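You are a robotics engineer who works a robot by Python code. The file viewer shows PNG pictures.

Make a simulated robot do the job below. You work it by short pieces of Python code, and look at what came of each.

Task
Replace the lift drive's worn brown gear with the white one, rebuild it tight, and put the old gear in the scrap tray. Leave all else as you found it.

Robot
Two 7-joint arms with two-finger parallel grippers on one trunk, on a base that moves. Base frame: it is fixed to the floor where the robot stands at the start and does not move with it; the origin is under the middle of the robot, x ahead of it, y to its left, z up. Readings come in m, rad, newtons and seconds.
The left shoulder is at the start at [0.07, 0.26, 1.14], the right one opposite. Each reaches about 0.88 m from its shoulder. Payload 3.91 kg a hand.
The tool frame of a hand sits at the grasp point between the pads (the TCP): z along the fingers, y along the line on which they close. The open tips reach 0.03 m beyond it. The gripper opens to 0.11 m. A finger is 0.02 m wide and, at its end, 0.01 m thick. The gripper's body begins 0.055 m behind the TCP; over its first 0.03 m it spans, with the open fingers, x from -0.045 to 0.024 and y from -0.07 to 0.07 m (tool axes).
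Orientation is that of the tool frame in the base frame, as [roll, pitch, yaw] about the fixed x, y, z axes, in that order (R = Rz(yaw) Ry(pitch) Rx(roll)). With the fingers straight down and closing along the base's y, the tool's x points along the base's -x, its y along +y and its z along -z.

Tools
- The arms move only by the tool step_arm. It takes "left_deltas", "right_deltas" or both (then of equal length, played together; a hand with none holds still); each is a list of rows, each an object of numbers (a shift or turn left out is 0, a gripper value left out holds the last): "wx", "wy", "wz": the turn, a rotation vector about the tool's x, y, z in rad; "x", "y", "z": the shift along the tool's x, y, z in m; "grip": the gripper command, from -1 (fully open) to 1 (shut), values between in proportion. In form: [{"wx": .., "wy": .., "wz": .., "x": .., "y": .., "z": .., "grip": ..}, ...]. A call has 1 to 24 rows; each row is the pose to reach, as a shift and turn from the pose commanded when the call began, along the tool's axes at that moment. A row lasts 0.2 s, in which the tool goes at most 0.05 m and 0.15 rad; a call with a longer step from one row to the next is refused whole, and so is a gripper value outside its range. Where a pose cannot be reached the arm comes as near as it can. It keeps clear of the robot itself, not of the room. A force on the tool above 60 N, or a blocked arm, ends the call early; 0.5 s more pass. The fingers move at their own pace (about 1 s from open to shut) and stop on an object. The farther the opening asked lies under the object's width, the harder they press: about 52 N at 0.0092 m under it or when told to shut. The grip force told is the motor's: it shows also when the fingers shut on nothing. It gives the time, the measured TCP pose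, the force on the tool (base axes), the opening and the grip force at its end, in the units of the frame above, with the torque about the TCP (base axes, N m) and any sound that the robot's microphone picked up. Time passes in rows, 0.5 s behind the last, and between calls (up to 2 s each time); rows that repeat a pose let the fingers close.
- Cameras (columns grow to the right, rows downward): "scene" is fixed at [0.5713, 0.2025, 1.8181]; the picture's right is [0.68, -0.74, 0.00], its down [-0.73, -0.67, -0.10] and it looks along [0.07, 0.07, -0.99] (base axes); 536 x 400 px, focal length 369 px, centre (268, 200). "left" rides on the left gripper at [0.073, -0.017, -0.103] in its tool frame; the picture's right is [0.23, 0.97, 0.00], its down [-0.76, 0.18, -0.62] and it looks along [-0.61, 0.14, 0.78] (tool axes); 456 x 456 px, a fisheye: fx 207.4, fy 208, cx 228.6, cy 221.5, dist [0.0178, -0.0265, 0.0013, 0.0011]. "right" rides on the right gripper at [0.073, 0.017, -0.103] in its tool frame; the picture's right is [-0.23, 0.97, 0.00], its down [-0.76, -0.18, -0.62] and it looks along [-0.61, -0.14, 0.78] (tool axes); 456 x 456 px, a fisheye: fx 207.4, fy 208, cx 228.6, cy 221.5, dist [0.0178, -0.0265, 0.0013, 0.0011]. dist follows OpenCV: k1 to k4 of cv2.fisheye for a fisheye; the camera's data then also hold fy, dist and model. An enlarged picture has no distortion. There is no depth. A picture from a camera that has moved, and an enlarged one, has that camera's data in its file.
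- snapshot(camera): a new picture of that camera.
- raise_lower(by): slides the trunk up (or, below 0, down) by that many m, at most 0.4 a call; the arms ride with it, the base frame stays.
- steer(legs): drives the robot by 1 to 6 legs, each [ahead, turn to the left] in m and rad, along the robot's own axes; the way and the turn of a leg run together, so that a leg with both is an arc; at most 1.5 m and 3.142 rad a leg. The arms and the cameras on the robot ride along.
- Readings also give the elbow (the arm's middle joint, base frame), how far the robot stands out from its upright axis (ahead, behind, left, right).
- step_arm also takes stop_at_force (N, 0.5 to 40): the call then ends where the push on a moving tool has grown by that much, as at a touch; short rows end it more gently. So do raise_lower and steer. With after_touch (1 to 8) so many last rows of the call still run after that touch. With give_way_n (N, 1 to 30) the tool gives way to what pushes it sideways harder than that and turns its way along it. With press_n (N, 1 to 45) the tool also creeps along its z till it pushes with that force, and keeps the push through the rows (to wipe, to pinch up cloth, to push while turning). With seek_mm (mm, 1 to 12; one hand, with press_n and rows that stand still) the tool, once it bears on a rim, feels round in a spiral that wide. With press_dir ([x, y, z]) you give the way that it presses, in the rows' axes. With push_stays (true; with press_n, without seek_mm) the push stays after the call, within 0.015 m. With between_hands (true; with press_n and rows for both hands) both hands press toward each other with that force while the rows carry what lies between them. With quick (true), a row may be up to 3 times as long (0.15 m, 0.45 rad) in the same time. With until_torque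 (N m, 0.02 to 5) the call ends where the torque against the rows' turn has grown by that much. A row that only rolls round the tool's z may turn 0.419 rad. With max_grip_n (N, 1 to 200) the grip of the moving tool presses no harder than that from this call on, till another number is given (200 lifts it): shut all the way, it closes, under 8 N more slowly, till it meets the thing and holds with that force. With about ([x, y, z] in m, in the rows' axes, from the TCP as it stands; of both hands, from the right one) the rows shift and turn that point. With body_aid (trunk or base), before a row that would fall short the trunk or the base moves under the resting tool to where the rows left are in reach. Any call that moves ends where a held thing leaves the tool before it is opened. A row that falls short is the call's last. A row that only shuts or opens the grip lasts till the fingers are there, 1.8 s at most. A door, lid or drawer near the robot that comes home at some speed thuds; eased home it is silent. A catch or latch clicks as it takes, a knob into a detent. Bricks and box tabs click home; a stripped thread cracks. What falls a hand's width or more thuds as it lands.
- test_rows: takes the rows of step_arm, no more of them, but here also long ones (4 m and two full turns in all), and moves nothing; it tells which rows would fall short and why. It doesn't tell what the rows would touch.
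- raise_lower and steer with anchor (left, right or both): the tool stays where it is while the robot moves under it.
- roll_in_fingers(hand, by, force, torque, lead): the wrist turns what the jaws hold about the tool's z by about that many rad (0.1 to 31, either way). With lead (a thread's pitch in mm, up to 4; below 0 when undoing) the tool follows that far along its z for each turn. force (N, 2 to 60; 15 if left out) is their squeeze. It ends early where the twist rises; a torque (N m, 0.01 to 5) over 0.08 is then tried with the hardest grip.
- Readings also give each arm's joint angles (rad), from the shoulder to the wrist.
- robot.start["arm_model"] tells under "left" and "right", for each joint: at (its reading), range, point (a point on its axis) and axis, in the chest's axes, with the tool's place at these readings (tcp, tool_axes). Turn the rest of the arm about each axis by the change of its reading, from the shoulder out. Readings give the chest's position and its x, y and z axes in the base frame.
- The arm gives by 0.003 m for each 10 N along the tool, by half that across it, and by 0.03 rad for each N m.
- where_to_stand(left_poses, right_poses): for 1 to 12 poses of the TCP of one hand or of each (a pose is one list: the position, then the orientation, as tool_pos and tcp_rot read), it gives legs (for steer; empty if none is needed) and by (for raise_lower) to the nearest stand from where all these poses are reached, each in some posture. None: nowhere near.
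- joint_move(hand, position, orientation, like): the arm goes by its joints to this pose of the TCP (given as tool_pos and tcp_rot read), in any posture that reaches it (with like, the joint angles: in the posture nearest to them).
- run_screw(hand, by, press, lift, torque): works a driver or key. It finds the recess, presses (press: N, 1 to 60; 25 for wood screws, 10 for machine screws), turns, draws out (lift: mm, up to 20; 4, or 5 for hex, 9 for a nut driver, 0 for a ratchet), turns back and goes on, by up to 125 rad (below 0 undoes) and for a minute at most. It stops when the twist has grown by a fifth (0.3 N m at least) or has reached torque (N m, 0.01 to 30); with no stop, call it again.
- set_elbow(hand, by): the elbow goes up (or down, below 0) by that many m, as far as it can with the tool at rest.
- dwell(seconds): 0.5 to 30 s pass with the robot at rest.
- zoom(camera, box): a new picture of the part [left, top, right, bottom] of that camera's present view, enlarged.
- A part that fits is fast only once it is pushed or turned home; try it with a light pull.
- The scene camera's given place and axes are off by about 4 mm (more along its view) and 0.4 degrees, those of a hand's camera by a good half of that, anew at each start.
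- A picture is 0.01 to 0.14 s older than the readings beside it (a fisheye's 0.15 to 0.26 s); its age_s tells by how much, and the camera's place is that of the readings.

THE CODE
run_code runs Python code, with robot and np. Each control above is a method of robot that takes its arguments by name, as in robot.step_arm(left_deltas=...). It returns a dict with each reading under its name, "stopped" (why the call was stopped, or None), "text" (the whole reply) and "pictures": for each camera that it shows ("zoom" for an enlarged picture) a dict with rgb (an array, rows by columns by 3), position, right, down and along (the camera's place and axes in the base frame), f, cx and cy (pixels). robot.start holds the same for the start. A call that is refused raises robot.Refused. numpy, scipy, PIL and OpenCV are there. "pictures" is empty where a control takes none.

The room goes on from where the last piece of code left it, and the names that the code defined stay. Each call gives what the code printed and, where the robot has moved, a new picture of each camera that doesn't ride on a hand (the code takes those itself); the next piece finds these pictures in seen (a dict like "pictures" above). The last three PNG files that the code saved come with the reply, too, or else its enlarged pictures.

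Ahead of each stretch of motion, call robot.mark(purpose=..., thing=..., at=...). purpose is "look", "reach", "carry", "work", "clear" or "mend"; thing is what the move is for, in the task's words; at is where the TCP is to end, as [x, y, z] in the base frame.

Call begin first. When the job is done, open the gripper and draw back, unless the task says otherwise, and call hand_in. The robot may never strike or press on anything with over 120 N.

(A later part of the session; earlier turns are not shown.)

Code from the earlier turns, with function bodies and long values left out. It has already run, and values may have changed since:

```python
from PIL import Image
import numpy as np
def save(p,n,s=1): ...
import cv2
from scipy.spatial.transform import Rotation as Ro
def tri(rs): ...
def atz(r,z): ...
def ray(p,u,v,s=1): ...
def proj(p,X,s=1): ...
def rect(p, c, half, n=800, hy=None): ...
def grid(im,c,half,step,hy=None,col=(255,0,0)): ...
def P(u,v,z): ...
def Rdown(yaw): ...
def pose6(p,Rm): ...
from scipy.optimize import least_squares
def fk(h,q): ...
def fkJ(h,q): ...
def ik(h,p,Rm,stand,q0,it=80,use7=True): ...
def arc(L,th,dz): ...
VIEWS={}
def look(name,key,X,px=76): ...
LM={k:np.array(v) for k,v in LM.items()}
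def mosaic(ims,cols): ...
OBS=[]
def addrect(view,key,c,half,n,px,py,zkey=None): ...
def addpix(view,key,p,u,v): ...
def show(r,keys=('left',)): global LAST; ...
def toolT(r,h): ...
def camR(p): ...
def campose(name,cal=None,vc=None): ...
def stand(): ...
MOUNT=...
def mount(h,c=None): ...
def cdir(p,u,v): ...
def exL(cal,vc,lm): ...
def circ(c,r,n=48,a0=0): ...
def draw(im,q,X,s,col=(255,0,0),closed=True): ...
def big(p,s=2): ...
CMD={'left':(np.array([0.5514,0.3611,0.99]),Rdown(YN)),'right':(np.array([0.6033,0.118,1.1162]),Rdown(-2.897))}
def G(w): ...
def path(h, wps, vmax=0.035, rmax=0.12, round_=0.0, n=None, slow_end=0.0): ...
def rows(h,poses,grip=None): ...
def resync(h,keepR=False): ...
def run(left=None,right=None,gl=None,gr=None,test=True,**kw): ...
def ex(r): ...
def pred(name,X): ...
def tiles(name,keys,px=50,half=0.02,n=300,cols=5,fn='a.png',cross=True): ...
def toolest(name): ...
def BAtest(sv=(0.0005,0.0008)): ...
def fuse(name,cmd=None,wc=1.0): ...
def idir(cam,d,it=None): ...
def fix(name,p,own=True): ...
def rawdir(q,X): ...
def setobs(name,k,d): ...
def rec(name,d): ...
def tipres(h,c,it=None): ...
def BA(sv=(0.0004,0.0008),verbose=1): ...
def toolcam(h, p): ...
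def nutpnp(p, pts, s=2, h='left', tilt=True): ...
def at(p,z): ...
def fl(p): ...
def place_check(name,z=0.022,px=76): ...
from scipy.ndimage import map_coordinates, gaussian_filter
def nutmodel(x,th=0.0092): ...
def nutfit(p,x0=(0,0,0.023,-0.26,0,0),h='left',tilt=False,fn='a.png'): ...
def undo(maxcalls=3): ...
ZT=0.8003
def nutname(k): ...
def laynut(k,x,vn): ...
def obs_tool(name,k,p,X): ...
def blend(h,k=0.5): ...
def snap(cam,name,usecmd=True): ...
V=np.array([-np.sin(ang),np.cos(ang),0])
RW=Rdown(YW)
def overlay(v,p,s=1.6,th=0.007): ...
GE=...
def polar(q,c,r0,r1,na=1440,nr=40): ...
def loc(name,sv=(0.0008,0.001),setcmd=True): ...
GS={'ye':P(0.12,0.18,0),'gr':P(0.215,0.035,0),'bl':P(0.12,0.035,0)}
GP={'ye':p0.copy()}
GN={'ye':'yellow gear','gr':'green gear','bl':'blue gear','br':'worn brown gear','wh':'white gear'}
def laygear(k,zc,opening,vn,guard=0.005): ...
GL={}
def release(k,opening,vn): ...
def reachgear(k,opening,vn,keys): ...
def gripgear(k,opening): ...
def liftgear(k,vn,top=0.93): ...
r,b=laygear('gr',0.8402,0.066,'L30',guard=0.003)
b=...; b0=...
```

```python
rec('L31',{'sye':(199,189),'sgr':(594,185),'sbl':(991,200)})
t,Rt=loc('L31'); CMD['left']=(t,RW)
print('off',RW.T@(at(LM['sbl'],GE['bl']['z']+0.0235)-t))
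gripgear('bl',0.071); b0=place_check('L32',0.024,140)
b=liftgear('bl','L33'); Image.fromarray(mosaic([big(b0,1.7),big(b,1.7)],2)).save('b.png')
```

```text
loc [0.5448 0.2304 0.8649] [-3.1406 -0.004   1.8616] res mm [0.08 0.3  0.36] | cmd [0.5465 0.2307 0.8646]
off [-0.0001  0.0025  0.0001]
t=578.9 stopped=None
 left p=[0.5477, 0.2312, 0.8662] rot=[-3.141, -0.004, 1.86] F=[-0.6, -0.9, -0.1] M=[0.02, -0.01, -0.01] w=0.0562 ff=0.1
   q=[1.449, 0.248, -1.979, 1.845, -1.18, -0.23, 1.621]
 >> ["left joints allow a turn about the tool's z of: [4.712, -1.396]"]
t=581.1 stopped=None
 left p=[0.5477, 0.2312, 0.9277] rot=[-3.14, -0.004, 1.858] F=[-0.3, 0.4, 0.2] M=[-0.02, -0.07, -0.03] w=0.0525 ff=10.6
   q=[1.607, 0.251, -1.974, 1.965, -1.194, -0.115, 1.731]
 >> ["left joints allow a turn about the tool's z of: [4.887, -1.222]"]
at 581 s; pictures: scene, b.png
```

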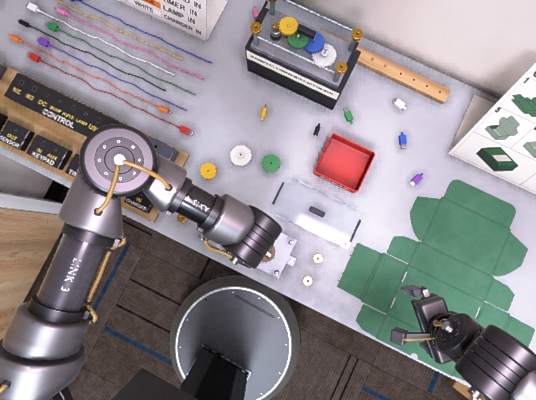

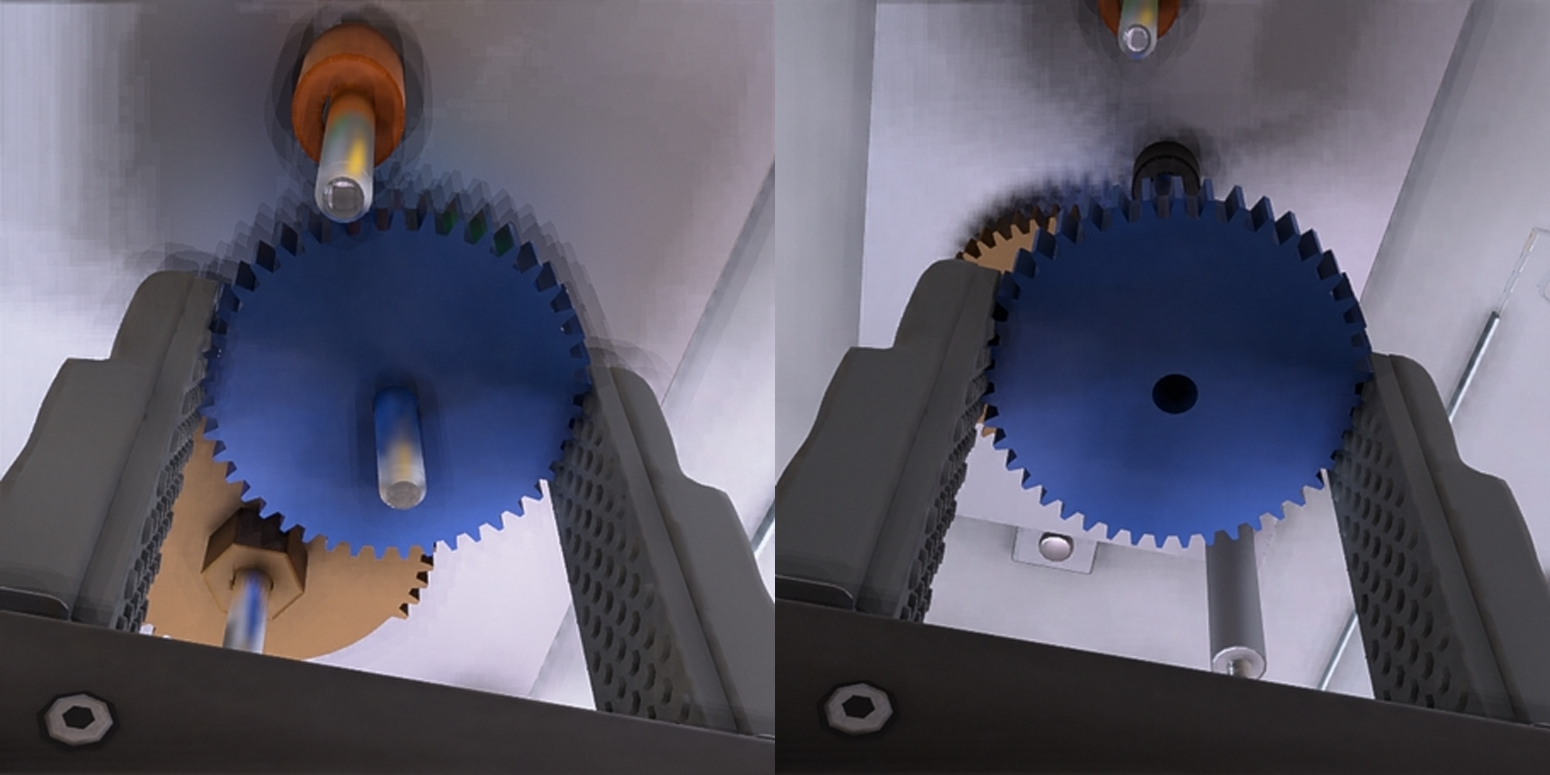

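```python
r,b=laygear('bl',0.8397,0.071,'L34',guard=0.003)
if r['stopped']:
    b0=release('bl',0.071,'L34')
snap('scene','S1'); p=look('S1','drive',LM['sbr']+0.03*V,70)
c=at(LM['sbr'],0.8407)
Image.fromarray(mosaic([big(b0,1.5),big(p,1.7),grid(rect(fix('S0',p),c,0.035,684),c,0.035,0.01)],3)).save('b.png')
```

```text
t=583.5 stopped=None
 left p=[0.6425, 0.316, 0.8426] rot=[-3.14, -0.004, 1.86] F=[0.4, -0.1, -0.6] M=[0.01, 0.03, 0.01] w=0.0525 ff=10.6
   q=[1.478, 0.286, -2.086, 1.431, -1.026, -0.016, 1.21]
 >> ["left joints allow a turn about the tool's z of: [4.363, -1.92]"]
t=584.8 stopped=stopped in row 3 (left hand): the force on the tool changed by as much as was asked; the commanded pose now lies on the row's line, as far along as the tool got
 left p=[0.6399, 0.3155, 0.8379] rot=[-3.141, 0.0, 1.865] F=[0.1, 0.2, -0.6] M=[0.03, -0.01, 0.0] w=0.0525 ff=10.4
   q=[1.466, 0.288, -2.086, 1.424, -1.018, -0.024, 1.204]
 >> ["left joints allow a turn about the tool's z of: [4.363, -1.92]", "stopped in row 3 (left hand): the force on the tool changed by as much as was asked; the commanded pose now lies on the row's line, as far along as the tool got"]
t=585.6 stopped=None
 left p=[0.64, 0.3154, 0.8377] rot=[-3.141, 0.0, 1.865] F=[-0.3, -0.7, -0.2] M=[-0.01, 0.02, 0.02] w=0.0712 ff=0.2
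   q=[1.466, 0.288, -2.086, 1.422, -1.018, -0.023, 1.204]
 >> ['left_mean force: [-0.36, 0.07, 0.44]', "left joints allow a turn about the tool's z of: [4.363, -1.92]"]
at 586 s; pictures: scene
```

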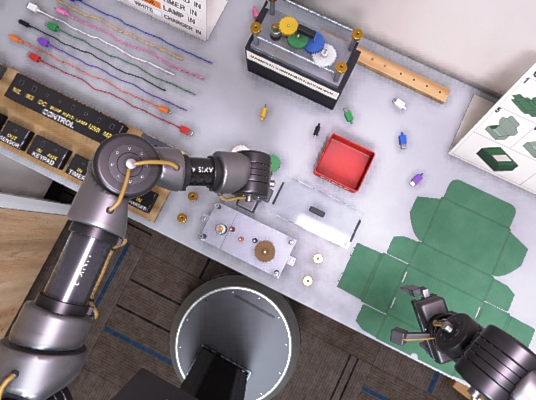

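```python
Image.fromarray(mosaic([big(b0,1.3),grid(rect(fix('S0',p),c,0.035,593),c,0.035,0.01)],2)).save('b.png'); save(p,'a.png',1.6)
YR=np.radians(141); RR=Rdown(YR)
blend('right',0.7)
p0=CMD['left'][0]; w=LM['wh']; zw=ZT+0.008+0.0238
pl=path('left',[(at(p0,0.885),RW),(at(w,0.885),RW),(at(w,zw),RW)],round_=0.012,slow_end=1)
s=LM['sbr']
pr=path('right',[(at(s+0.06*(-V),0.96),RR),(at(s,0.945),RR),(at(s,0.90),RR)],round_=0.015,slow_end=1)
print(len(pl),len(pr),zw)
print(robot.test_rows(right_deltas=rows('right',pr+[(at(s,0.864),RR)]))['text']); print(robot.test_rows(left_deltas=rows('left',pl))['text'])
```

```text
10 15 0.8321000000000001
every row is in reach
every row is in reach
at 586 s; pictures: scene, b.png, a.png
```

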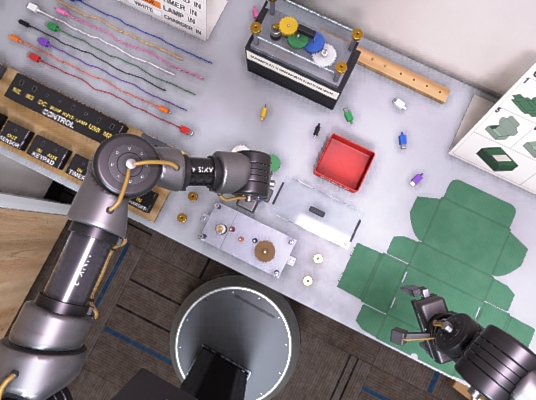

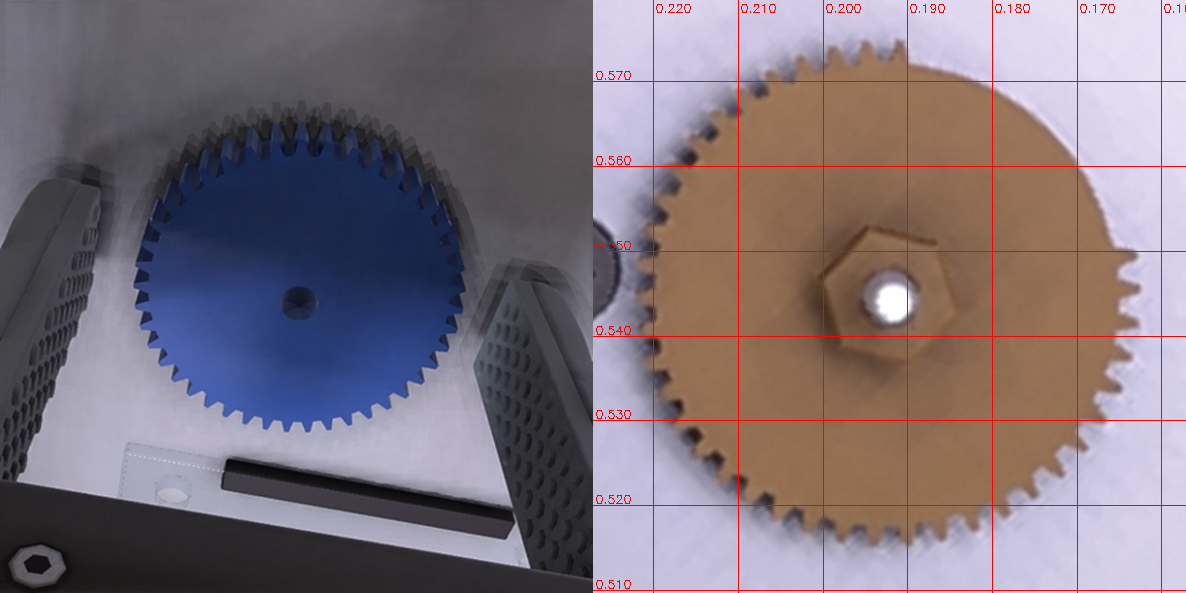

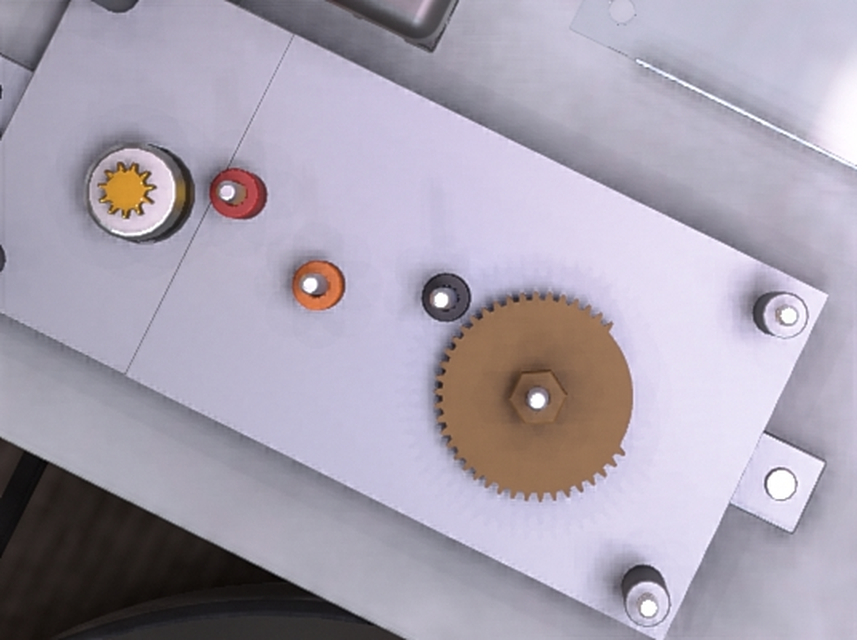

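```python
YR=np.radians(138); RR=Rdown(YR)
pr=path('right',[(at(s+0.06*(-V),0.955),RR),(at(s,0.945),RR),(at(s,0.8652),RR)],round_=0.015,slow_end=1)
pl=path('left',[(at(p0,0.885),RW),(at(w,0.885),RW),(at(w,zw+0.0005),RW)],round_=0.012,slow_end=1,n=12)
print(len(pr))
robot.mark(purpose='reach',thing='worn brown gear and white gear',at=fl(at(s,0.865)))
r=run(left=pl,right=pr,gl=[None]*3+[G(0.076)],gr=G(0.032)); blend('left',0.4); blend('right',0.5)
bl_=place_check('L35',0.024,140)
snap('right','R3'); t,Rt=CMD['right']; br_=look('R3','held',t+Rt@[0,0,0.024],140)
Image.fromarray(mosaic([big(bl_,1.7),big(br_,1.7)],2)).save('b.png'); tiles('R3',['sbr','sbl','sgr','sye'],50,n=400,half=0.012,cols=4)
```

```text
16
t=589.1 stopped=None
 left p=[0.6961, 0.4233, 0.8309] rot=[3.141, 0.0, 1.865] F=[0.4, -0.5, -0.3] M=[0.0, 0.0, 0.02] w=0.0763 ff=0.0
   q=[1.449, 0.311, -2.143, 1.021, -0.979, 0.197, 0.853]
 right p=[0.5455, 0.1919, 0.8656] rot=[3.138, 0.003, 2.409] F=[0.3, 0.0, -0.1] M=[-0.03, -0.01, -0.01] w=0.0317 ff=0.1
   q=[1.485, -0.26, -2.039, 1.461, -1.121, -0.04, -2.002]
 >> ["left joints allow a turn about the tool's z of: [4.014, -2.618]", "right joints allow a turn about the tool's z of: [5.061, -1.222]"]
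at 589 s; pictures: scene, b.png, a.png
```

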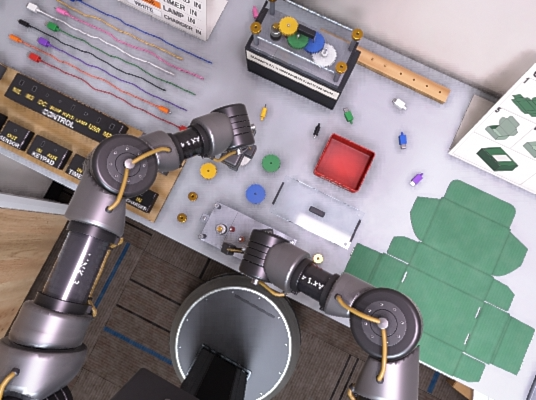

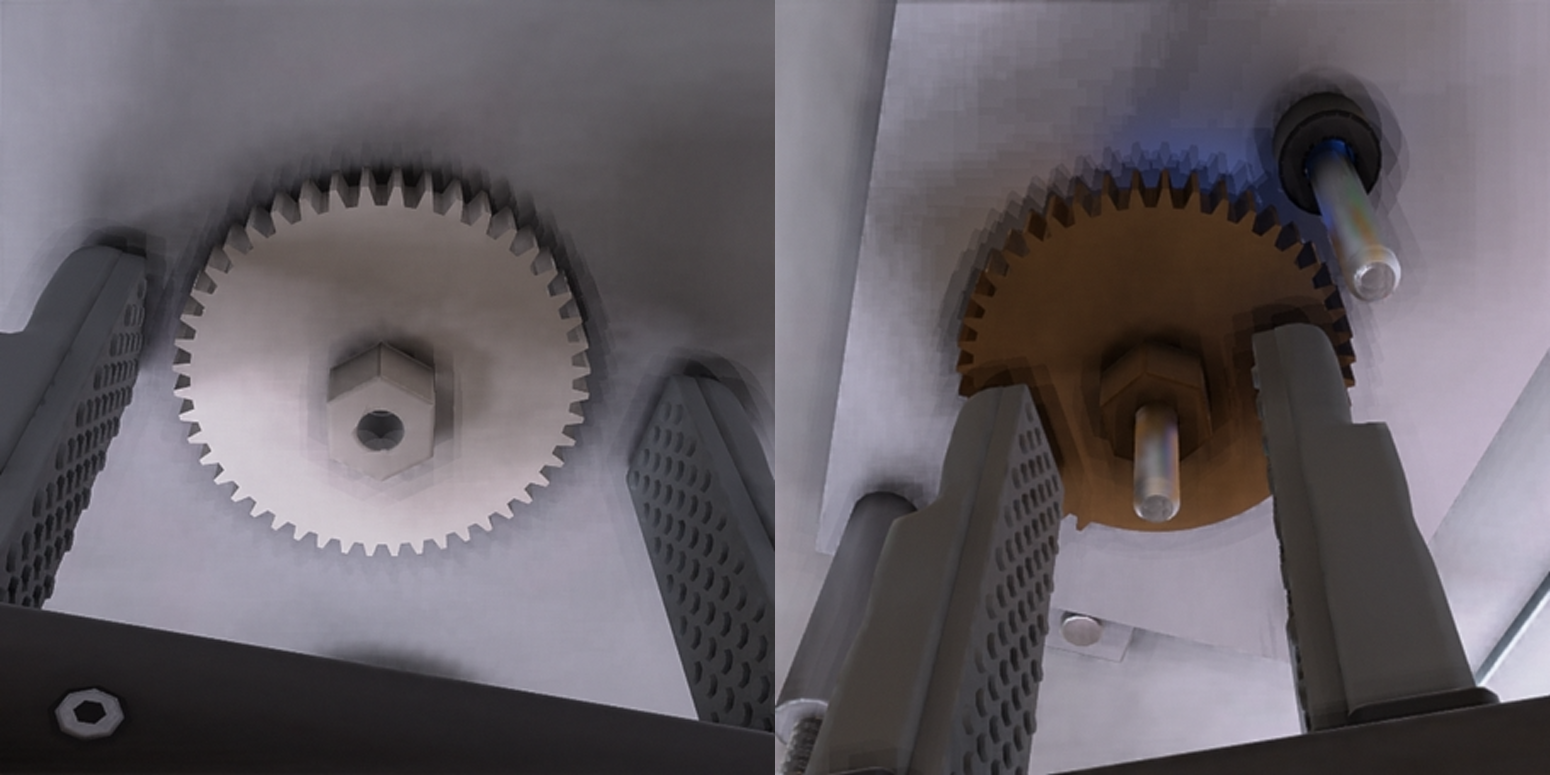

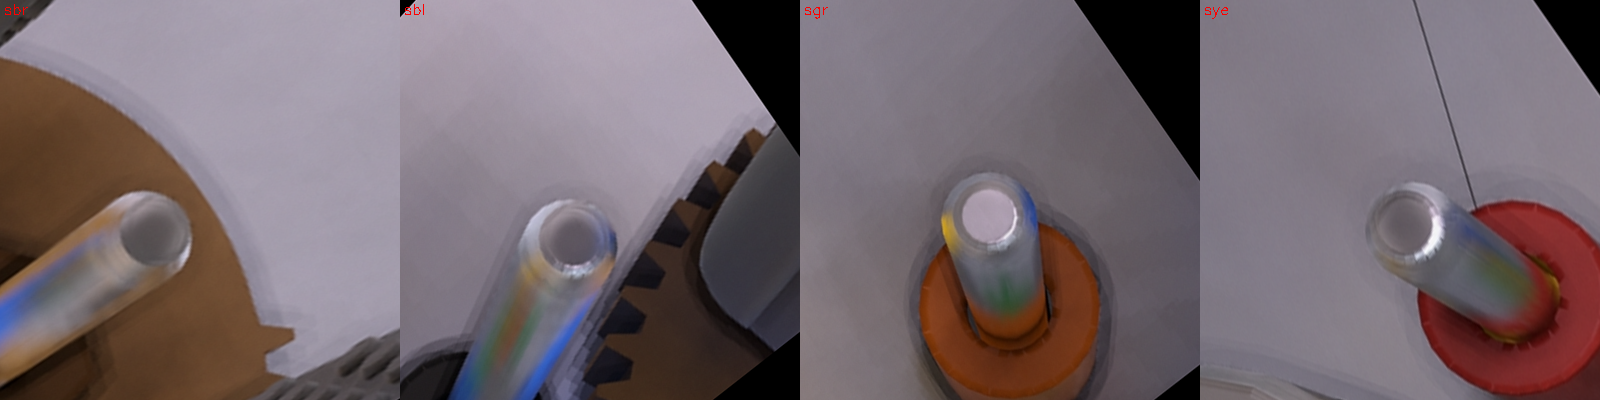

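```python
rec('R3',{'sbr':(154,234),'sbl':(572,238),'sgr':(989,215),'sye':(1407,224)}); addpix('L35','wh',bl_,380/1.7,431/1.7)
BA(sv=(0.0006,0.0008),verbose=1)
for n,k,dz in (('R3','sbr',0.8407),('L35','wh',None)):
    t,Rt=toolest(n); X=LM[k] if dz is None else at(LM[k],dz); print(n,t,VIEWS[n]['rd'][VIEWS[n]['cam']+'_tool_pos'],VIEWS[n]['raw']-Rt@MOUNT[VIEWS[n]['cam']][0],'hub top in tool',Rt.T@(X-t))
def gearmodel(x,n,rt,dz=0):
    # x: centre of top face (3), phase, tilt x, tilt y
    k=np.arange(n)*2*np.pi/n+x[3]; rr=rt-0.0028; pts=[]
    for da,r_ in ((-0.33,rr),(-0.12,rt),(0.12,rt),(0.33,rr)): pts.append(np.stack([r_*np.cos(k+da*2*np.pi/n),r_*np.sin(k+da*2*np.pi/n),0*k+dz],1))
    M=np.stack(pts,1).reshape(-1,3)
    return M@Ro.from_rotvec([x[4],x[5],0]).as_matrix().T+x[:3]
q=toolcam('left',bl_); c=atz(ray(q,380/1.7,431/1.7),0.0155); print(c)
cw=np.array([c[0],c[1],0.0235]); im=polar(q,cw,0.024,0.032,nr=81); s_=im[42:52].astype(float).mean((0,2)); F=np.abs(np.fft.rfft(s_-s_.mean())); print(25+F[25:70].argmax())
im[54]=[255,0,0]; Image.fromarray(im).save('a.png')
```

```text
rms mm 0.122 [('L2', 'sbl', 0.35), ('L27', 'tB', 0.25)]
left [-0.74  1.7  -1.3  -1.92 -0.48 -3.23] +- [0.31 0.39 0.66 1.55 1.41 1.25] [0.0009 0.0013 0.001 ]
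right [-0.24 -3.05 -0.84 -0.67  4.23  3.22] +- [0.67 0.77 0.94 2.27 1.57 1.43] [-0.0083  0.0023 -0.0036]
scene [-5.47 -1.65  1.45  5.5  -2.51 -1.76] +- [3.02 2.18 3.19 3.68 4.85 1.77] [-0.0024  0.0055 -0.0026]
A [0.4625 0.3393 0.8827] [0.31 0.34 0.65]
B [0.547  0.3645 0.8827] [0.3  0.34 0.65]
C [0.6089 0.157  0.8827] [0.37 0.45 0.65]
D [0.5244 0.1319 0.8826] [0.37 0.45 0.65]
sbl [0.547  0.2311 0.8621] [0.31 0.38 0.65]
sbr [0.5447 0.1921 0.862 ] [0.32 0.4  0.65]
sgr [0.5248 0.2609 0.8621] [0.29 0.36 0.65]
sye [0.5282 0.2958 0.8621] [0.28 0.34 0.66]
tA [0.4625 0.3394 0.8793] [0.31 0.35 0.68]
tB [0.547  0.3646 0.8793] [0.31 0.34 0.68]
wh [0.6934 0.4209 0.8153] [0.45 0.44 0.77]
R3 [0.5455 0.1917 0.8673] [0.5455, 0.1919, 0.8656] [0.5433 0.1934 0.8653] hub top in tool [ 0.001  -0.0003  0.0265]
L35 [0.6959 0.4229 0.8307] [0.6961, 0.4233, 0.8309] [0.695  0.4206 0.8301] hub top in tool [-0.0012 -0.003   0.0154]
[-0.0012 -0.003   0.0155]
45
at 589 s; pictures: a.png
```

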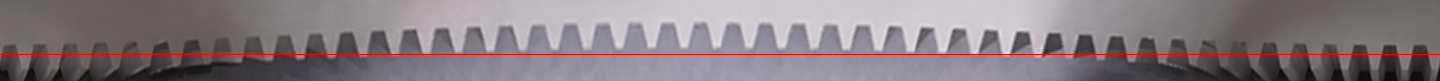

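```python
NT={'ye':35,'gr':39,'bl':42,'br':45,'wh':45}
def gearfit(q,k,c0,tilt=True,fn=None,mask=None,s=1.6,verbose=True):
    n=NT[k]; rr=(n/2-1.25)*0.00125; rt=(n/2+1)*0.00125; rgb=q['rgb'].astype('f4')
    def samp(X):
        uv=proj(q,X.reshape(-1,3))-0.5; return np.stack([map_coordinates(rgb[...,c],[uv[:,1],uv[:,0]],order=1,mode='nearest') for c in range(3)],1).reshape(X.shape)
    def W(x,a,r_):
        a,r_=np.broadcast_arrays(a,r_); M=np.stack([r_*np.cos(a),r_*np.sin(a),0*a],-1); return M@Ro.from_rotvec([x[3],x[4],0]).as_matrix().T+x[:3]
    x=np.r_[c0,0,0]
    for w in (0.0026,0.0016,0.0009,0.0006,0.0005):
        a=np.arange(n*24)*2*np.pi/(n*24); inner=samp(W(x,a,rr-max(w,0.001)-0.0003)); dev=np.linalg.norm(samp(W(x,a,rr+0.0012))-inner,axis=-1)/(np.linalg.norm(inner,axis=-1)+20)
        ph=np.angle((np.minimum(dev,0.4)*np.exp(1j*n*a)).sum())/n     # gap centres
        ga=ph+np.arange(n)*2*np.pi/n; ss=rr+np.arange(-w,w+1e-9,0.00004); pts=[];wt=[];used=[]
        for g in ga:
            if mask is not None and not mask(g%(2*np.pi)): continue
            pr=samp(W(x,g+np.array([-.06,0,.06])[:,None]*2*np.pi/n,ss[None])).mean(0); gr=np.linalg.norm(np.gradient(gaussian_filter(pr,(2,0)),axis=0),axis=1)/(np.linalg.norm(pr[0])+20)
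            j=np.where(gr>0.6*gr.max())[0][0]
            while j+1<len(gr) and gr[j+1]>gr[j]: j+=1
            if gr[j]>0.004 and 0<j<len(ss)-1: pts.append(W(x,np.array(g),np.array(ss[j]))); used.append(g)
        pts=np.array(pts); o=q['position']; D=pts-o
        def f(x):
            nz=Ro.from_rotvec([x[3],x[4],0]).as_matrix()[:,2]; Xp=o+D*(((x[:3]-o)@nz)/(D@nz))[:,None]
            return np.r_[(np.linalg.norm(Xp-x[:3],axis=1)-rr)/0.00008,x[3:]/(0.03 if (tilt and w<0.001) else 1e-5)]
        r=least_squares(f,x,x_scale=[1e-3]*3+[.01]*2,loss='cauchy',f_scale=max(1,w/0.0005)); x=r.x
    if verbose: print(k,'centre',np.round(x[:3]*1e3,2),'tilt deg',np.round(np.degrees(x[3:]),2),'gap phase',round(float(ph*n/2/np.pi%1),3),'n',len(pts),'med mm',np.round(np.median(np.abs(r.fun[:-2]))*0.08,3))
    if fn:
        im=big(q,s); a=np.arange(120)*np.pi/60
        draw(im,q,W(x,a,0.0032+0*a),s); draw(im,q,W(x,a,rt+0*a),s)
        for u in proj(q,pts,s): cv2.circle(im,tuple(int(round(b-.5)) for b in u),1,(0,255,255),-1)
        if fn=='ret': return x,ph,im
        Image.fromarray(im).save(fn)
    return x,ph
ims=[]
for v,k,c0 in (('L35','wh',[0,-0.003,0.0225]),('L25','ye',[-0.0007,0,0.0243]),('L29','gr',[-0.0005,0,0.024]),('L33','bl',[0,0,0.023]),('L26b','ye',[-0.0007,0,0.0243]),('L34b','bl',[0,0,0.023])):
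    q=toolcam('left',VIEWS[v]['z']['held']); gearfit(q,k,c0,tilt=False); x,ph,im=gearfit(q,k,c0,fn='ret',s=1.3); ims.append(im)
Image.fromarray(mosaic(ims,3)).save('a.png')
```

```text
wh centre [ 2.02 -3.64 19.72] tilt deg [-0. -0.] gap phase 0.991 n 31 med mm 0.022
wh centre [ 2.03 -3.61 19.83] tilt deg [-0.11 -0.24] gap phase 0.827 n 29 med mm 0.013
ye centre [ 0.62 -0.08 22.27] tilt deg [-0. -0.] gap phase 0.016 n 35 med mm 0.023
ye centre [ 0.57 -0.07 22.37] tilt deg [-0.05 -0.12] gap phase 0.019 n 35 med mm 0.023
gr centre [ 1.95 -0.51 18.34] tilt deg [-0.  0.] gap phase 0.169 n 33 med mm 0.064
gr centre [ 1.87 -0.41 18.5 ] tilt deg [-0.1  -0.39] gap phase 0.775 n 37 med mm 0.064
bl centre [ 3.05 -0.52 17.65] tilt deg [ 0. -0.] gap phase 0.353 n 34 med mm 0.084
bl centre [ 3.3  -0.48 17.47] tilt deg [ 0.52 -0.39] gap phase 0.482 n 32 med mm 0.037
ye centre [ 0.59 -0.19 22.33] tilt deg [-0.  0.] gap phase 0.039 n 35 med mm 0.028
ye centre [ 0.58 -0.2  22.33] tilt deg [-0.33  0.13] gap phase 0.03 n 35 med mm 0.021
bl centre [ 3.31 -0.79 17.18] tilt deg [-0. -0.] gap phase 0.481 n 26 med mm 0.021
bl centre [ 5.37 -0.58 14.69] tilt deg [ 2.34 -0.35] gap phase 0.915 n 33 med mm 0.095
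at 589 s; pictures: a.png
```

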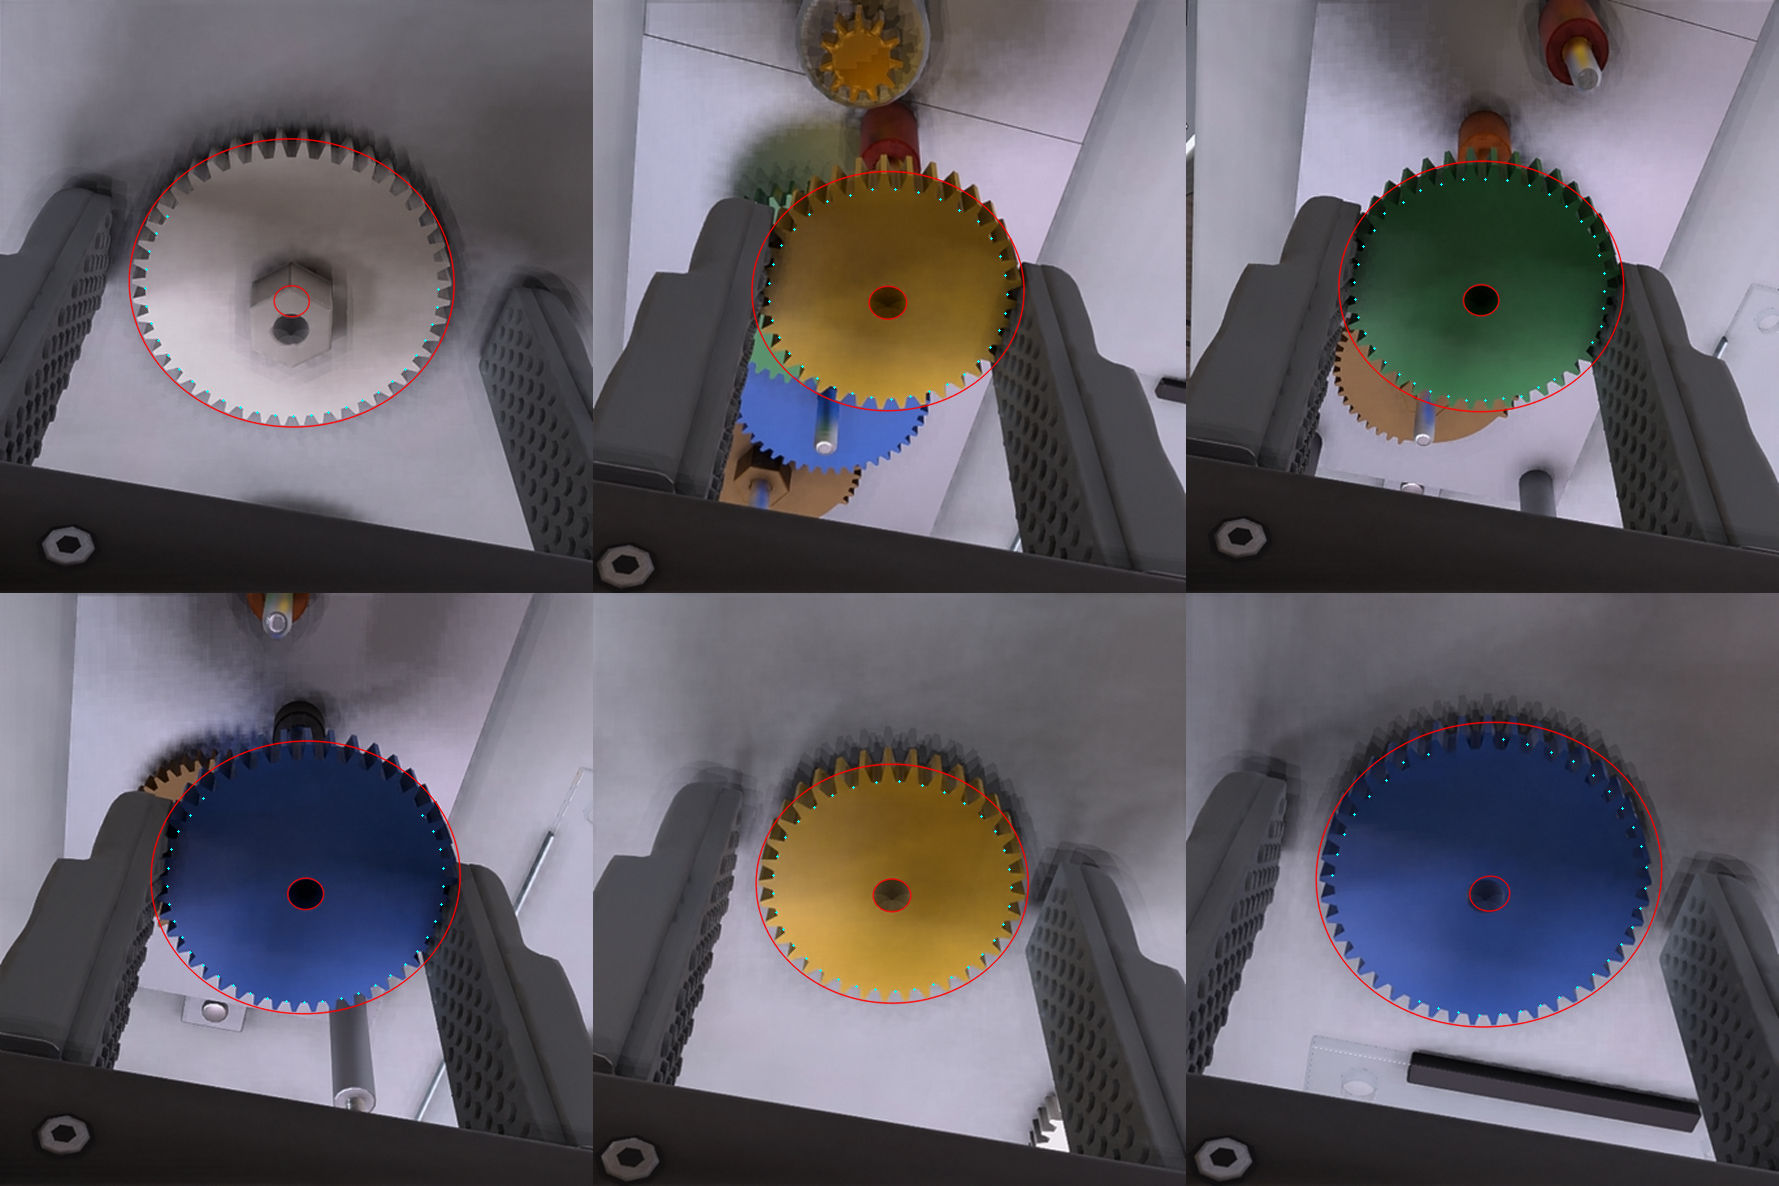

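```python
ims=[]
for v,k,c0 in (('L23','ye',None),('L27','gr',None),('L31','bl',None),('R3','br',None),('L35','wh',None)):
    q=fix(v,VIEWS[v]['z']['held'])
    c=at(LM['wh'],0.8083) if k=='wh' else at(LM[GE[k]['s']],GE[k]['z']-0.0002)
    r0={'ye':0.0232,'gr':0.0256,'bl':0.0278,'br':0.0297,'wh':0.0297}[k]
    im=polar(q,c,r0-0.005,r0+0.002,na=1800,nr=141); s_=im[70:85].astype(float).mean((0,2)); s_=s_-gaussian_filter(s_,25,mode='wrap'); s_/=gaussian_filter(np.abs(s_),25,mode='wrap')+1; F=np.abs(np.fft.rfft(s_)); o=np.argsort(-F[25:70])[:3]+25; print(k,o,F[o].round())
    for j in (40,60,100): im[j,::4]=[255,0,0]
    ims.append(im)
Image.fromarray(mosaic(ims,1)).save('a.png')
```

```text
ye [35 36 33] [740. 454. 350.]
gr [38 40 36] [504. 358. 334.]
bl [43 44 41] [684. 600. 393.]
br [46 47 45] [446. 446. 273.]
wh [47 48 46] [560. 480. 412.]
at 589 s; pictures: a.png
```

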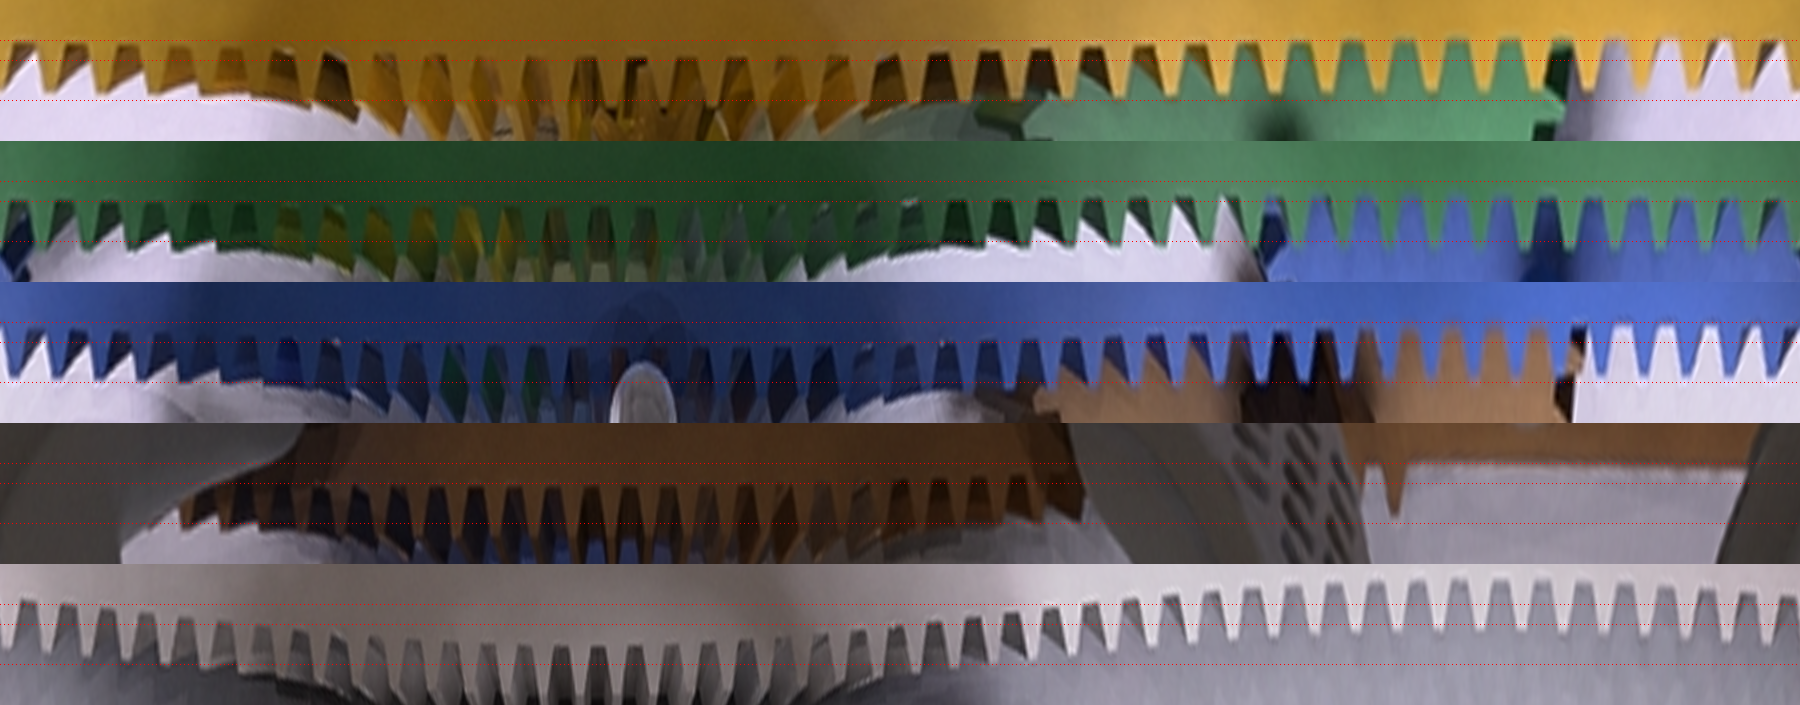

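```python
NT={'ye':35,'gr':40,'bl':43,'br':46,'wh':46}
import inspect
RR_={k:n*0.000625-0.0014 for k,n in NT.items()}
def gearfit(q,k,c0,tilt=True,fn=None,mask=None,s=1.6,verbose=True,fixz=False):
    n=NT[k]; rr=RR_[k]; rt=(n/2+1)*0.00125; rgb=q['rgb'].astype('f4')
    def samp(X):
        uv=proj(q,X.reshape(-1,3))-0.5; return np.stack([map_coordinates(rgb[...,c],[uv[:,1],uv[:,0]],order=1,mode='nearest') for c in range(3)],1).reshape(X.shape)
    def W(x,a,r_):
        a,r_=np.broadcast_arrays(a,r_); M=np.stack([r_*np.cos(a),r_*np.sin(a),0*a],-1); return M@Ro.from_rotvec([x[3],x[4],0]).as_matrix().T+x[:3]
    x=np.r_[c0,0,0]
    for w in (0.002,0.0014,0.0009,0.0006,0.0005):
        a=np.arange(n*24)*2*np.pi/(n*24); inner=samp(W(x,a,rr-max(w,0.001)-0.0003)); dev=np.linalg.norm(samp(W(x,a,rr+0.0012))-inner,axis=-1)/(np.linalg.norm(inner,axis=-1)+20)
        hz=np.minimum(dev,0.4)*np.exp(1j*n*a); ph=np.angle(hz.sum())/n
        ga=ph+np.arange(n)*2*np.pi/n; ss=rr+np.arange(-w,w+1e-9,0.00004); pts=[]
        for g in ga:
            if mask is not None and not mask(g%(2*np.pi)): continue
            if w>0.001:
                da=(a-g+np.pi)%(2*np.pi)-np.pi; g=g+np.angle((hz*np.exp(-1j*n*g)*np.exp(-(da*n/(2*np.pi)/1.5)**2)).sum())/n
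            pr=samp(W(x,g+np.array([-.06,0,.06])[:,None]*2*np.pi/n,ss[None])).mean(0); gr=np.linalg.norm(np.gradient(gaussian_filter(pr,(2,0)),axis=0),axis=1)/(np.linalg.norm(pr[0])+20)
            j=np.where(gr>0.5*gr.max())[0][0]
            while j+1<len(gr) and gr[j+1]>gr[j]: j+=1
            if gr[j]>0.004 and 0<j<len(ss)-1: pts.append(W(x,np.array(g),np.array(ss[j])))
        pts=np.array(pts); o=q['position']; D=pts-o
        def f(x):
            nz=Ro.from_rotvec([x[3],x[4],0]).as_matrix()[:,2]; Xp=o+D*(((x[:3]-o)@nz)/(D@nz))[:,None]
            return np.r_[(np.linalg.norm(Xp-x[:3],axis=1)-rr)/0.00008,x[3:]/(0.03 if (tilt and w<0.001) else 1e-5)]
        r=least_squares(f,x,x_scale=[1e-3]*3+[.01]*2,loss='cauchy',f_scale=max(1,w/0.0005)); x=r.x
    if verbose: print(k,'centre',np.round(x[:3]*1e3,2),'tilt deg',np.round(np.degrees(x[3:]),2),'gap phase',round(float(ph*n/2/np.pi%1),3),'n',len(pts),'med mm',np.round(np.median(np.abs(r.fun[:-2]))*0.08,3))
    if fn:
        im=big(q,s); a=np.arange(120)*np.pi/60
        draw(im,q,W(x,a,0.0032+0*a),s); draw(im,q,W(x,a,rt+0*a),s)
        for u in proj(q,pts,s): cv2.circle(im,tuple(int(round(b-.5)) for b in u),1,(0,255,255),-1)
        if fn=='ret': return x,ph,im
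        Image.fromarray(im).save(fn)
    return x,ph
for v,k,c0 in (('L35','wh',[0,-0.003,0.0235]),('L25','ye',[-0.0007,0,0.0243]),('L29','gr',[-0.0005,0,0.024]),('L33','bl',[0,0,0.023]),('L26b','ye',[-0.0007,0,0.0243]),('L30b','gr',[-0.0005,0,0.024]),('L34b','bl',[0,0,0.023])):
    q=toolcam('left',VIEWS[v]['z']['held']); x,ph=gearfit(q,k,c0); t,Rt=toolest(v); print('   ',v,'world',t+Rt@x[:3],VIEWS[v]['rd']['left_tool_pos'])
for v,k in (('L23','ye'),('L24','ye'),('L27','gr'),('L31','bl')):
    q=toolcam('left',VIEWS[v]['z']['held']); t,Rt=toolest(v); x,ph=gearfit(q,k,Rt.T@(at(LM[GE[k]['s']],GE[k]['z']-0.001)-t)); print('   ',v,'world',t+Rt@x[:3],LM[GE[k]['s']])
```

```text
wh centre [-0.25 -3.16 23.74] tilt deg [-0.09 -0.18] gap phase 0.352 n 46 med mm 0.017
    L35 world [0.693  0.4218 0.807 ] [0.6961, 0.4233, 0.8309]
ye centre [ 0.01  0.07 23.37] tilt deg [-0.01 -0.12] gap phase 0.019 n 35 med mm 0.023
    L25 world [0.5274 0.2961 0.9057] [0.5271, 0.2962, 0.9294]
gr centre [-0.65  0.17 22.8 ] tilt deg [0.  0.1] gap phase 0.543 n 40 med mm 0.023
    L29 world [0.5225 0.2618 0.907 ] [0.5218, 0.2631, 0.9304]
bl centre [ 0.97  0.14 21.48] tilt deg [ 0.74 -0.27] gap phase 0.987 n 43 med mm 0.026
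    L33 world [0.5476 0.2323 0.9065] [0.5477, 0.2312, 0.9277]
ye centre [ 0.01 -0.07 23.34] tilt deg [-0.34  0.14] gap phase 0.029 n 35 med mm 0.021
    L26b world [0.5994 0.4552 0.8163] [0.5997, 0.4555, 0.84]
gr centre [-0.79  0.15 23.05] tilt deg [-0.25 -0.46] gap phase 0.537 n 40 med mm 0.028
    L30b world [0.7324 0.343  0.8155] [0.7324, 0.3442, 0.839]
bl centre [ 0.9  -0.25 21.45] tilt deg [-0.24 -0.31] gap phase 0.984 n 43 med mm 0.021
    L34b world [0.6399 0.3165 0.8162] [0.64, 0.3154, 0.8377]
ye centre [ 1.37 -0.55 22.2 ] tilt deg [-0.09 -0.19] gap phase 0.98 n 35 med mm 0.021
    L23 world [0.5277 0.2964 0.8595] [0.5282 0.2958 0.8621]
ye centre [ 0.01  0.06 23.38] tilt deg [ 0.06 -0.05] gap phase 0.026 n 35 med mm 0.017
    L24 world [0.5287 0.2966 0.8595] [0.5282 0.2958 0.8621]
gr centre [ 1.82 -0.86 24.96] tilt deg [-0.17 -0.13] gap phase 0.488 n 40 med mm 0.024
    L27 world [0.5248 0.261  0.8498] [0.5248 0.2609 0.8621]
bl centre [ 0.45  2.11 23.44] tilt deg [-0.07 -0.4 ] gap phase 0.994 n 43 med mm 0.025
    L31 world [0.5466 0.2315 0.8412] [0.547  0.2311 0.8621]
at 589 s; pictures: none, as the robot has not moved
```

```python
GE['ye']['z']=0.8593;GE['gr']['z']=0.8502;GE['bl']['z']=0.8411;GE['br']['z']=0.832
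GE['wh']=dict(s='sbr',z=0.832)
for k,v in (('ye','L26b'),('gr','L30b'),('bl','L34b')):
    x,ph=gearfit(toolcam('left',VIEWS[v]['z']['held']),k,[0,0,0.023],verbose=False); t,Rt=toolest(v); GL[k]=t+Rt@x[:3]
tl,Rl=toolest('L35'); tr,Rr_=toolest('R3'); CMD['left']=(tl,RW); CMD['right']=(tr,RR)
pL=tl+RW@np.array([-0.0002,-0.0031,-0.0004]); pR=tr+RR@np.array([0.0005,-0.0003,0.002])
robot.mark(purpose='reach',thing='worn brown gear and white gear',at=fl(pR))
r=run(left=[(pL,RW)]*3,right=[(pR,RR)]*3,gl=1.0,gr=1.0,max_grip_n=15)
bl_=place_check('L36',0.024,140); gearfit(toolcam('left',bl_),'wh',[0,0,0.024])
snap('right','R4'); t,Rt=CMD['right']; br_=look('R4','held',t+Rt@[0,0,0.024],140)
Image.fromarray(mosaic([big(bl_,1.7),big(br_,1.7)],2)).save('b.png')
```

```text
t=590.2 stopped=None
 left p=[0.6906, 0.4209, 0.8325] rot=[3.141, 0.0, 1.865] F=[0.0, 0.0, -0.5] M=[0.01, 0.0, -0.01] w=0.0636 ff=0.2
   q=[1.461, 0.316, -2.169, 1.058, -0.956, 0.199, 0.887]
 right p=[0.544, 0.1914, 0.8632] rot=[3.138, 0.003, 2.409] F=[1.0, -0.4, 0.3] M=[0.03, -0.04, 0.01] w=0.0170 ff=0.2
   q=[1.482, -0.264, -2.042, 1.459, -1.119, -0.044, -2.002]
 >> ['left_mean force: [-0.19, -0.13, -0.17]', "left joints allow a turn about the tool's z of: [4.014, -2.443]", "right joints allow a turn about the tool's z of: [5.061, -1.222]"]
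wh centre [ 0.43  0.9  24.03] tilt deg [-0.11 -0.14] gap phase 0.353 n 46 med mm 0.021
at 591 s; pictures: scene, b.png
```

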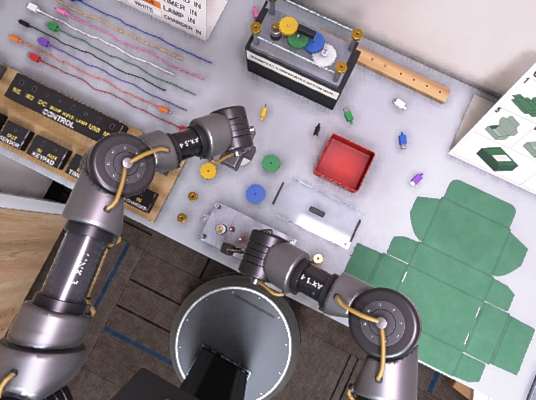

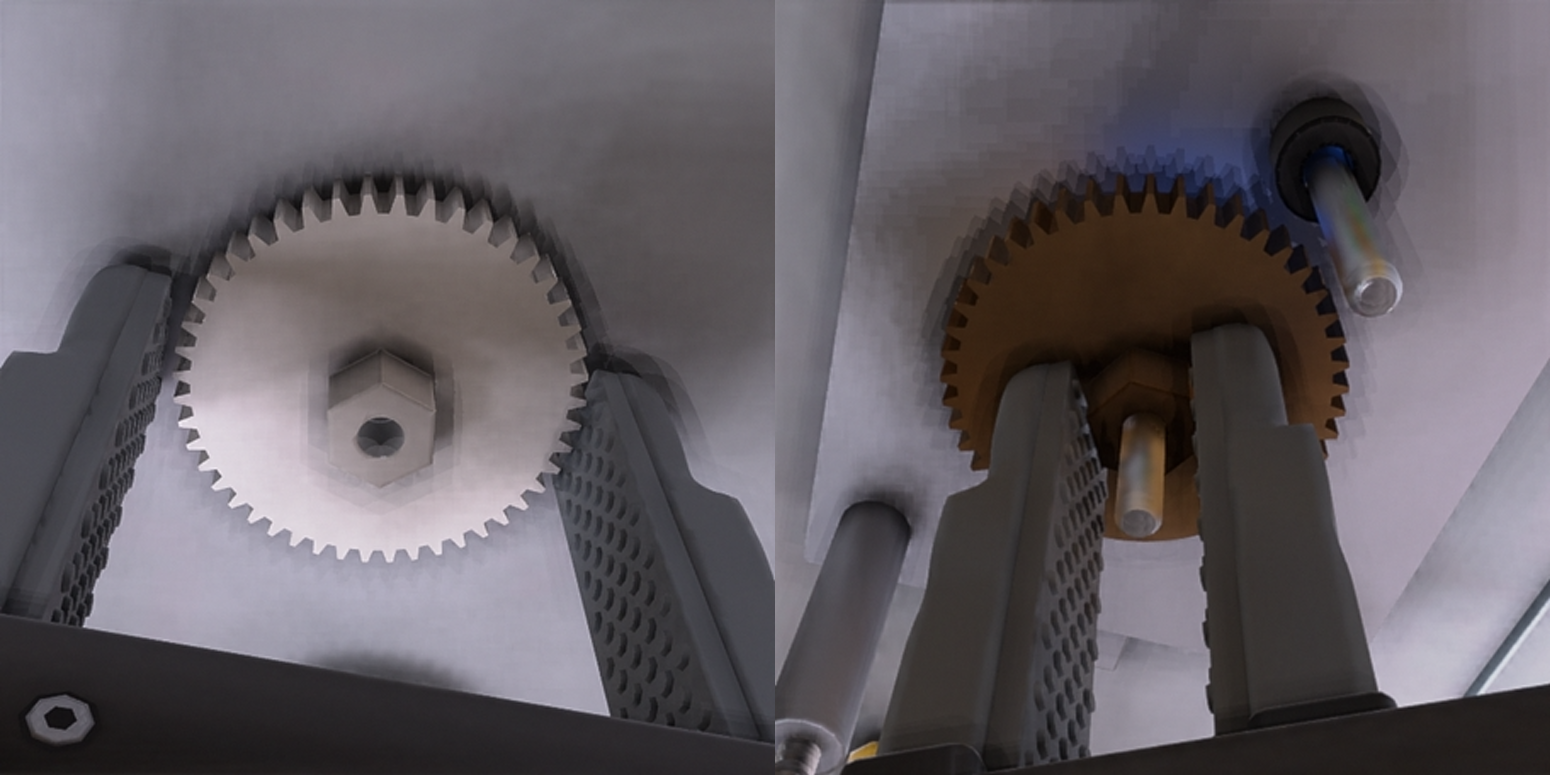

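```python
r=run(left=[CMD['left']],right=[CMD['right']],gl=1.0,gr=1.0,max_grip_n=15)
if r['left_finger_force']>8 and r['right_finger_force']>8:
    robot.mark(purpose='carry',thing='worn brown gear',at=fl(P(0.02,-0.40,1.0)))
    blend('left',0.4); blend('right',0.3)
    pr=path('right',[(at(CMD['right'][0],0.93),RR)],vmax=0.01); pl=path('left',[(at(CMD['left'][0],0.90),RW)],n=len(pr))
    r=run(left=pl,right=pr); blend('left',0.4); blend('right',0.4)
    bl_=place_check('L37',0.024,140); xw,ph=gearfit(toolcam('left',bl_),'wh',[0,0,0.024])
    snap('right','R5'); t,Rt=CMD['right']; br_=look('R5','held',t+Rt@[0,0,0.04],140)
    Image.fromarray(mosaic([big(bl_,1.7),big(br_,1.7)],2)).save('b.png')
```

```text
t=591.0 stopped=None
 left p=[0.6908, 0.4213, 0.8328] rot=[3.141, 0.001, 1.865] F=[0.3, 0.5, 0.2] M=[0.0, 0.0, 0.03] w=0.0547 ff=12.3
   q=[1.461, 0.316, -2.169, 1.056, -0.956, 0.201, 0.885]
 right p=[0.5441, 0.1916, 0.8633] rot=[3.138, 0.003, 2.409] F=[0.6, 0.7, 0.7] M=[-0.04, -0.01, 0.0] w=0.0159 ff=8.6
   q=[1.482, -0.264, -2.042, 1.457, -1.119, -0.042, -2.004]
 >> ['left_mean force: [-0.16, 0.11, 0.14]', "left joints allow a turn about the tool's z of: [4.014, -2.443]", "right joints allow a turn about the tool's z of: [5.061, -1.222]"]
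t=592.8 stopped=None
 left p=[0.692, 0.421, 0.9028] rot=[3.141, 0.001, 1.865] F=[-0.1, 0.7, -0.3] M=[0.0, -0.05, -0.01] w=0.0546 ff=12.4
   q=[1.59, 0.377, -2.114, 1.21, -1.068, 0.197, 0.929]
 right p=[0.5417, 0.1914, 0.9289] rot=[3.137, 0.003, 2.409] F=[0.6, -0.2, -0.1] M=[-0.02, 0.02, 0.05] w=0.0159 ff=8.9
   q=[1.6, -0.239, -1.943, 1.571, -1.196, 0.023, -1.925]
 >> ["left joints allow a turn about the tool's z of: [4.189, -2.269]", "right joints allow a turn about the tool's z of: [4.887, -1.222]"]
wh centre [ 0.29  0.02 24.41] tilt deg [-0.09 -0.18] gap phase 0.265 n 46 med mm 0.023
at 593 s; pictures: scene, b.png
```

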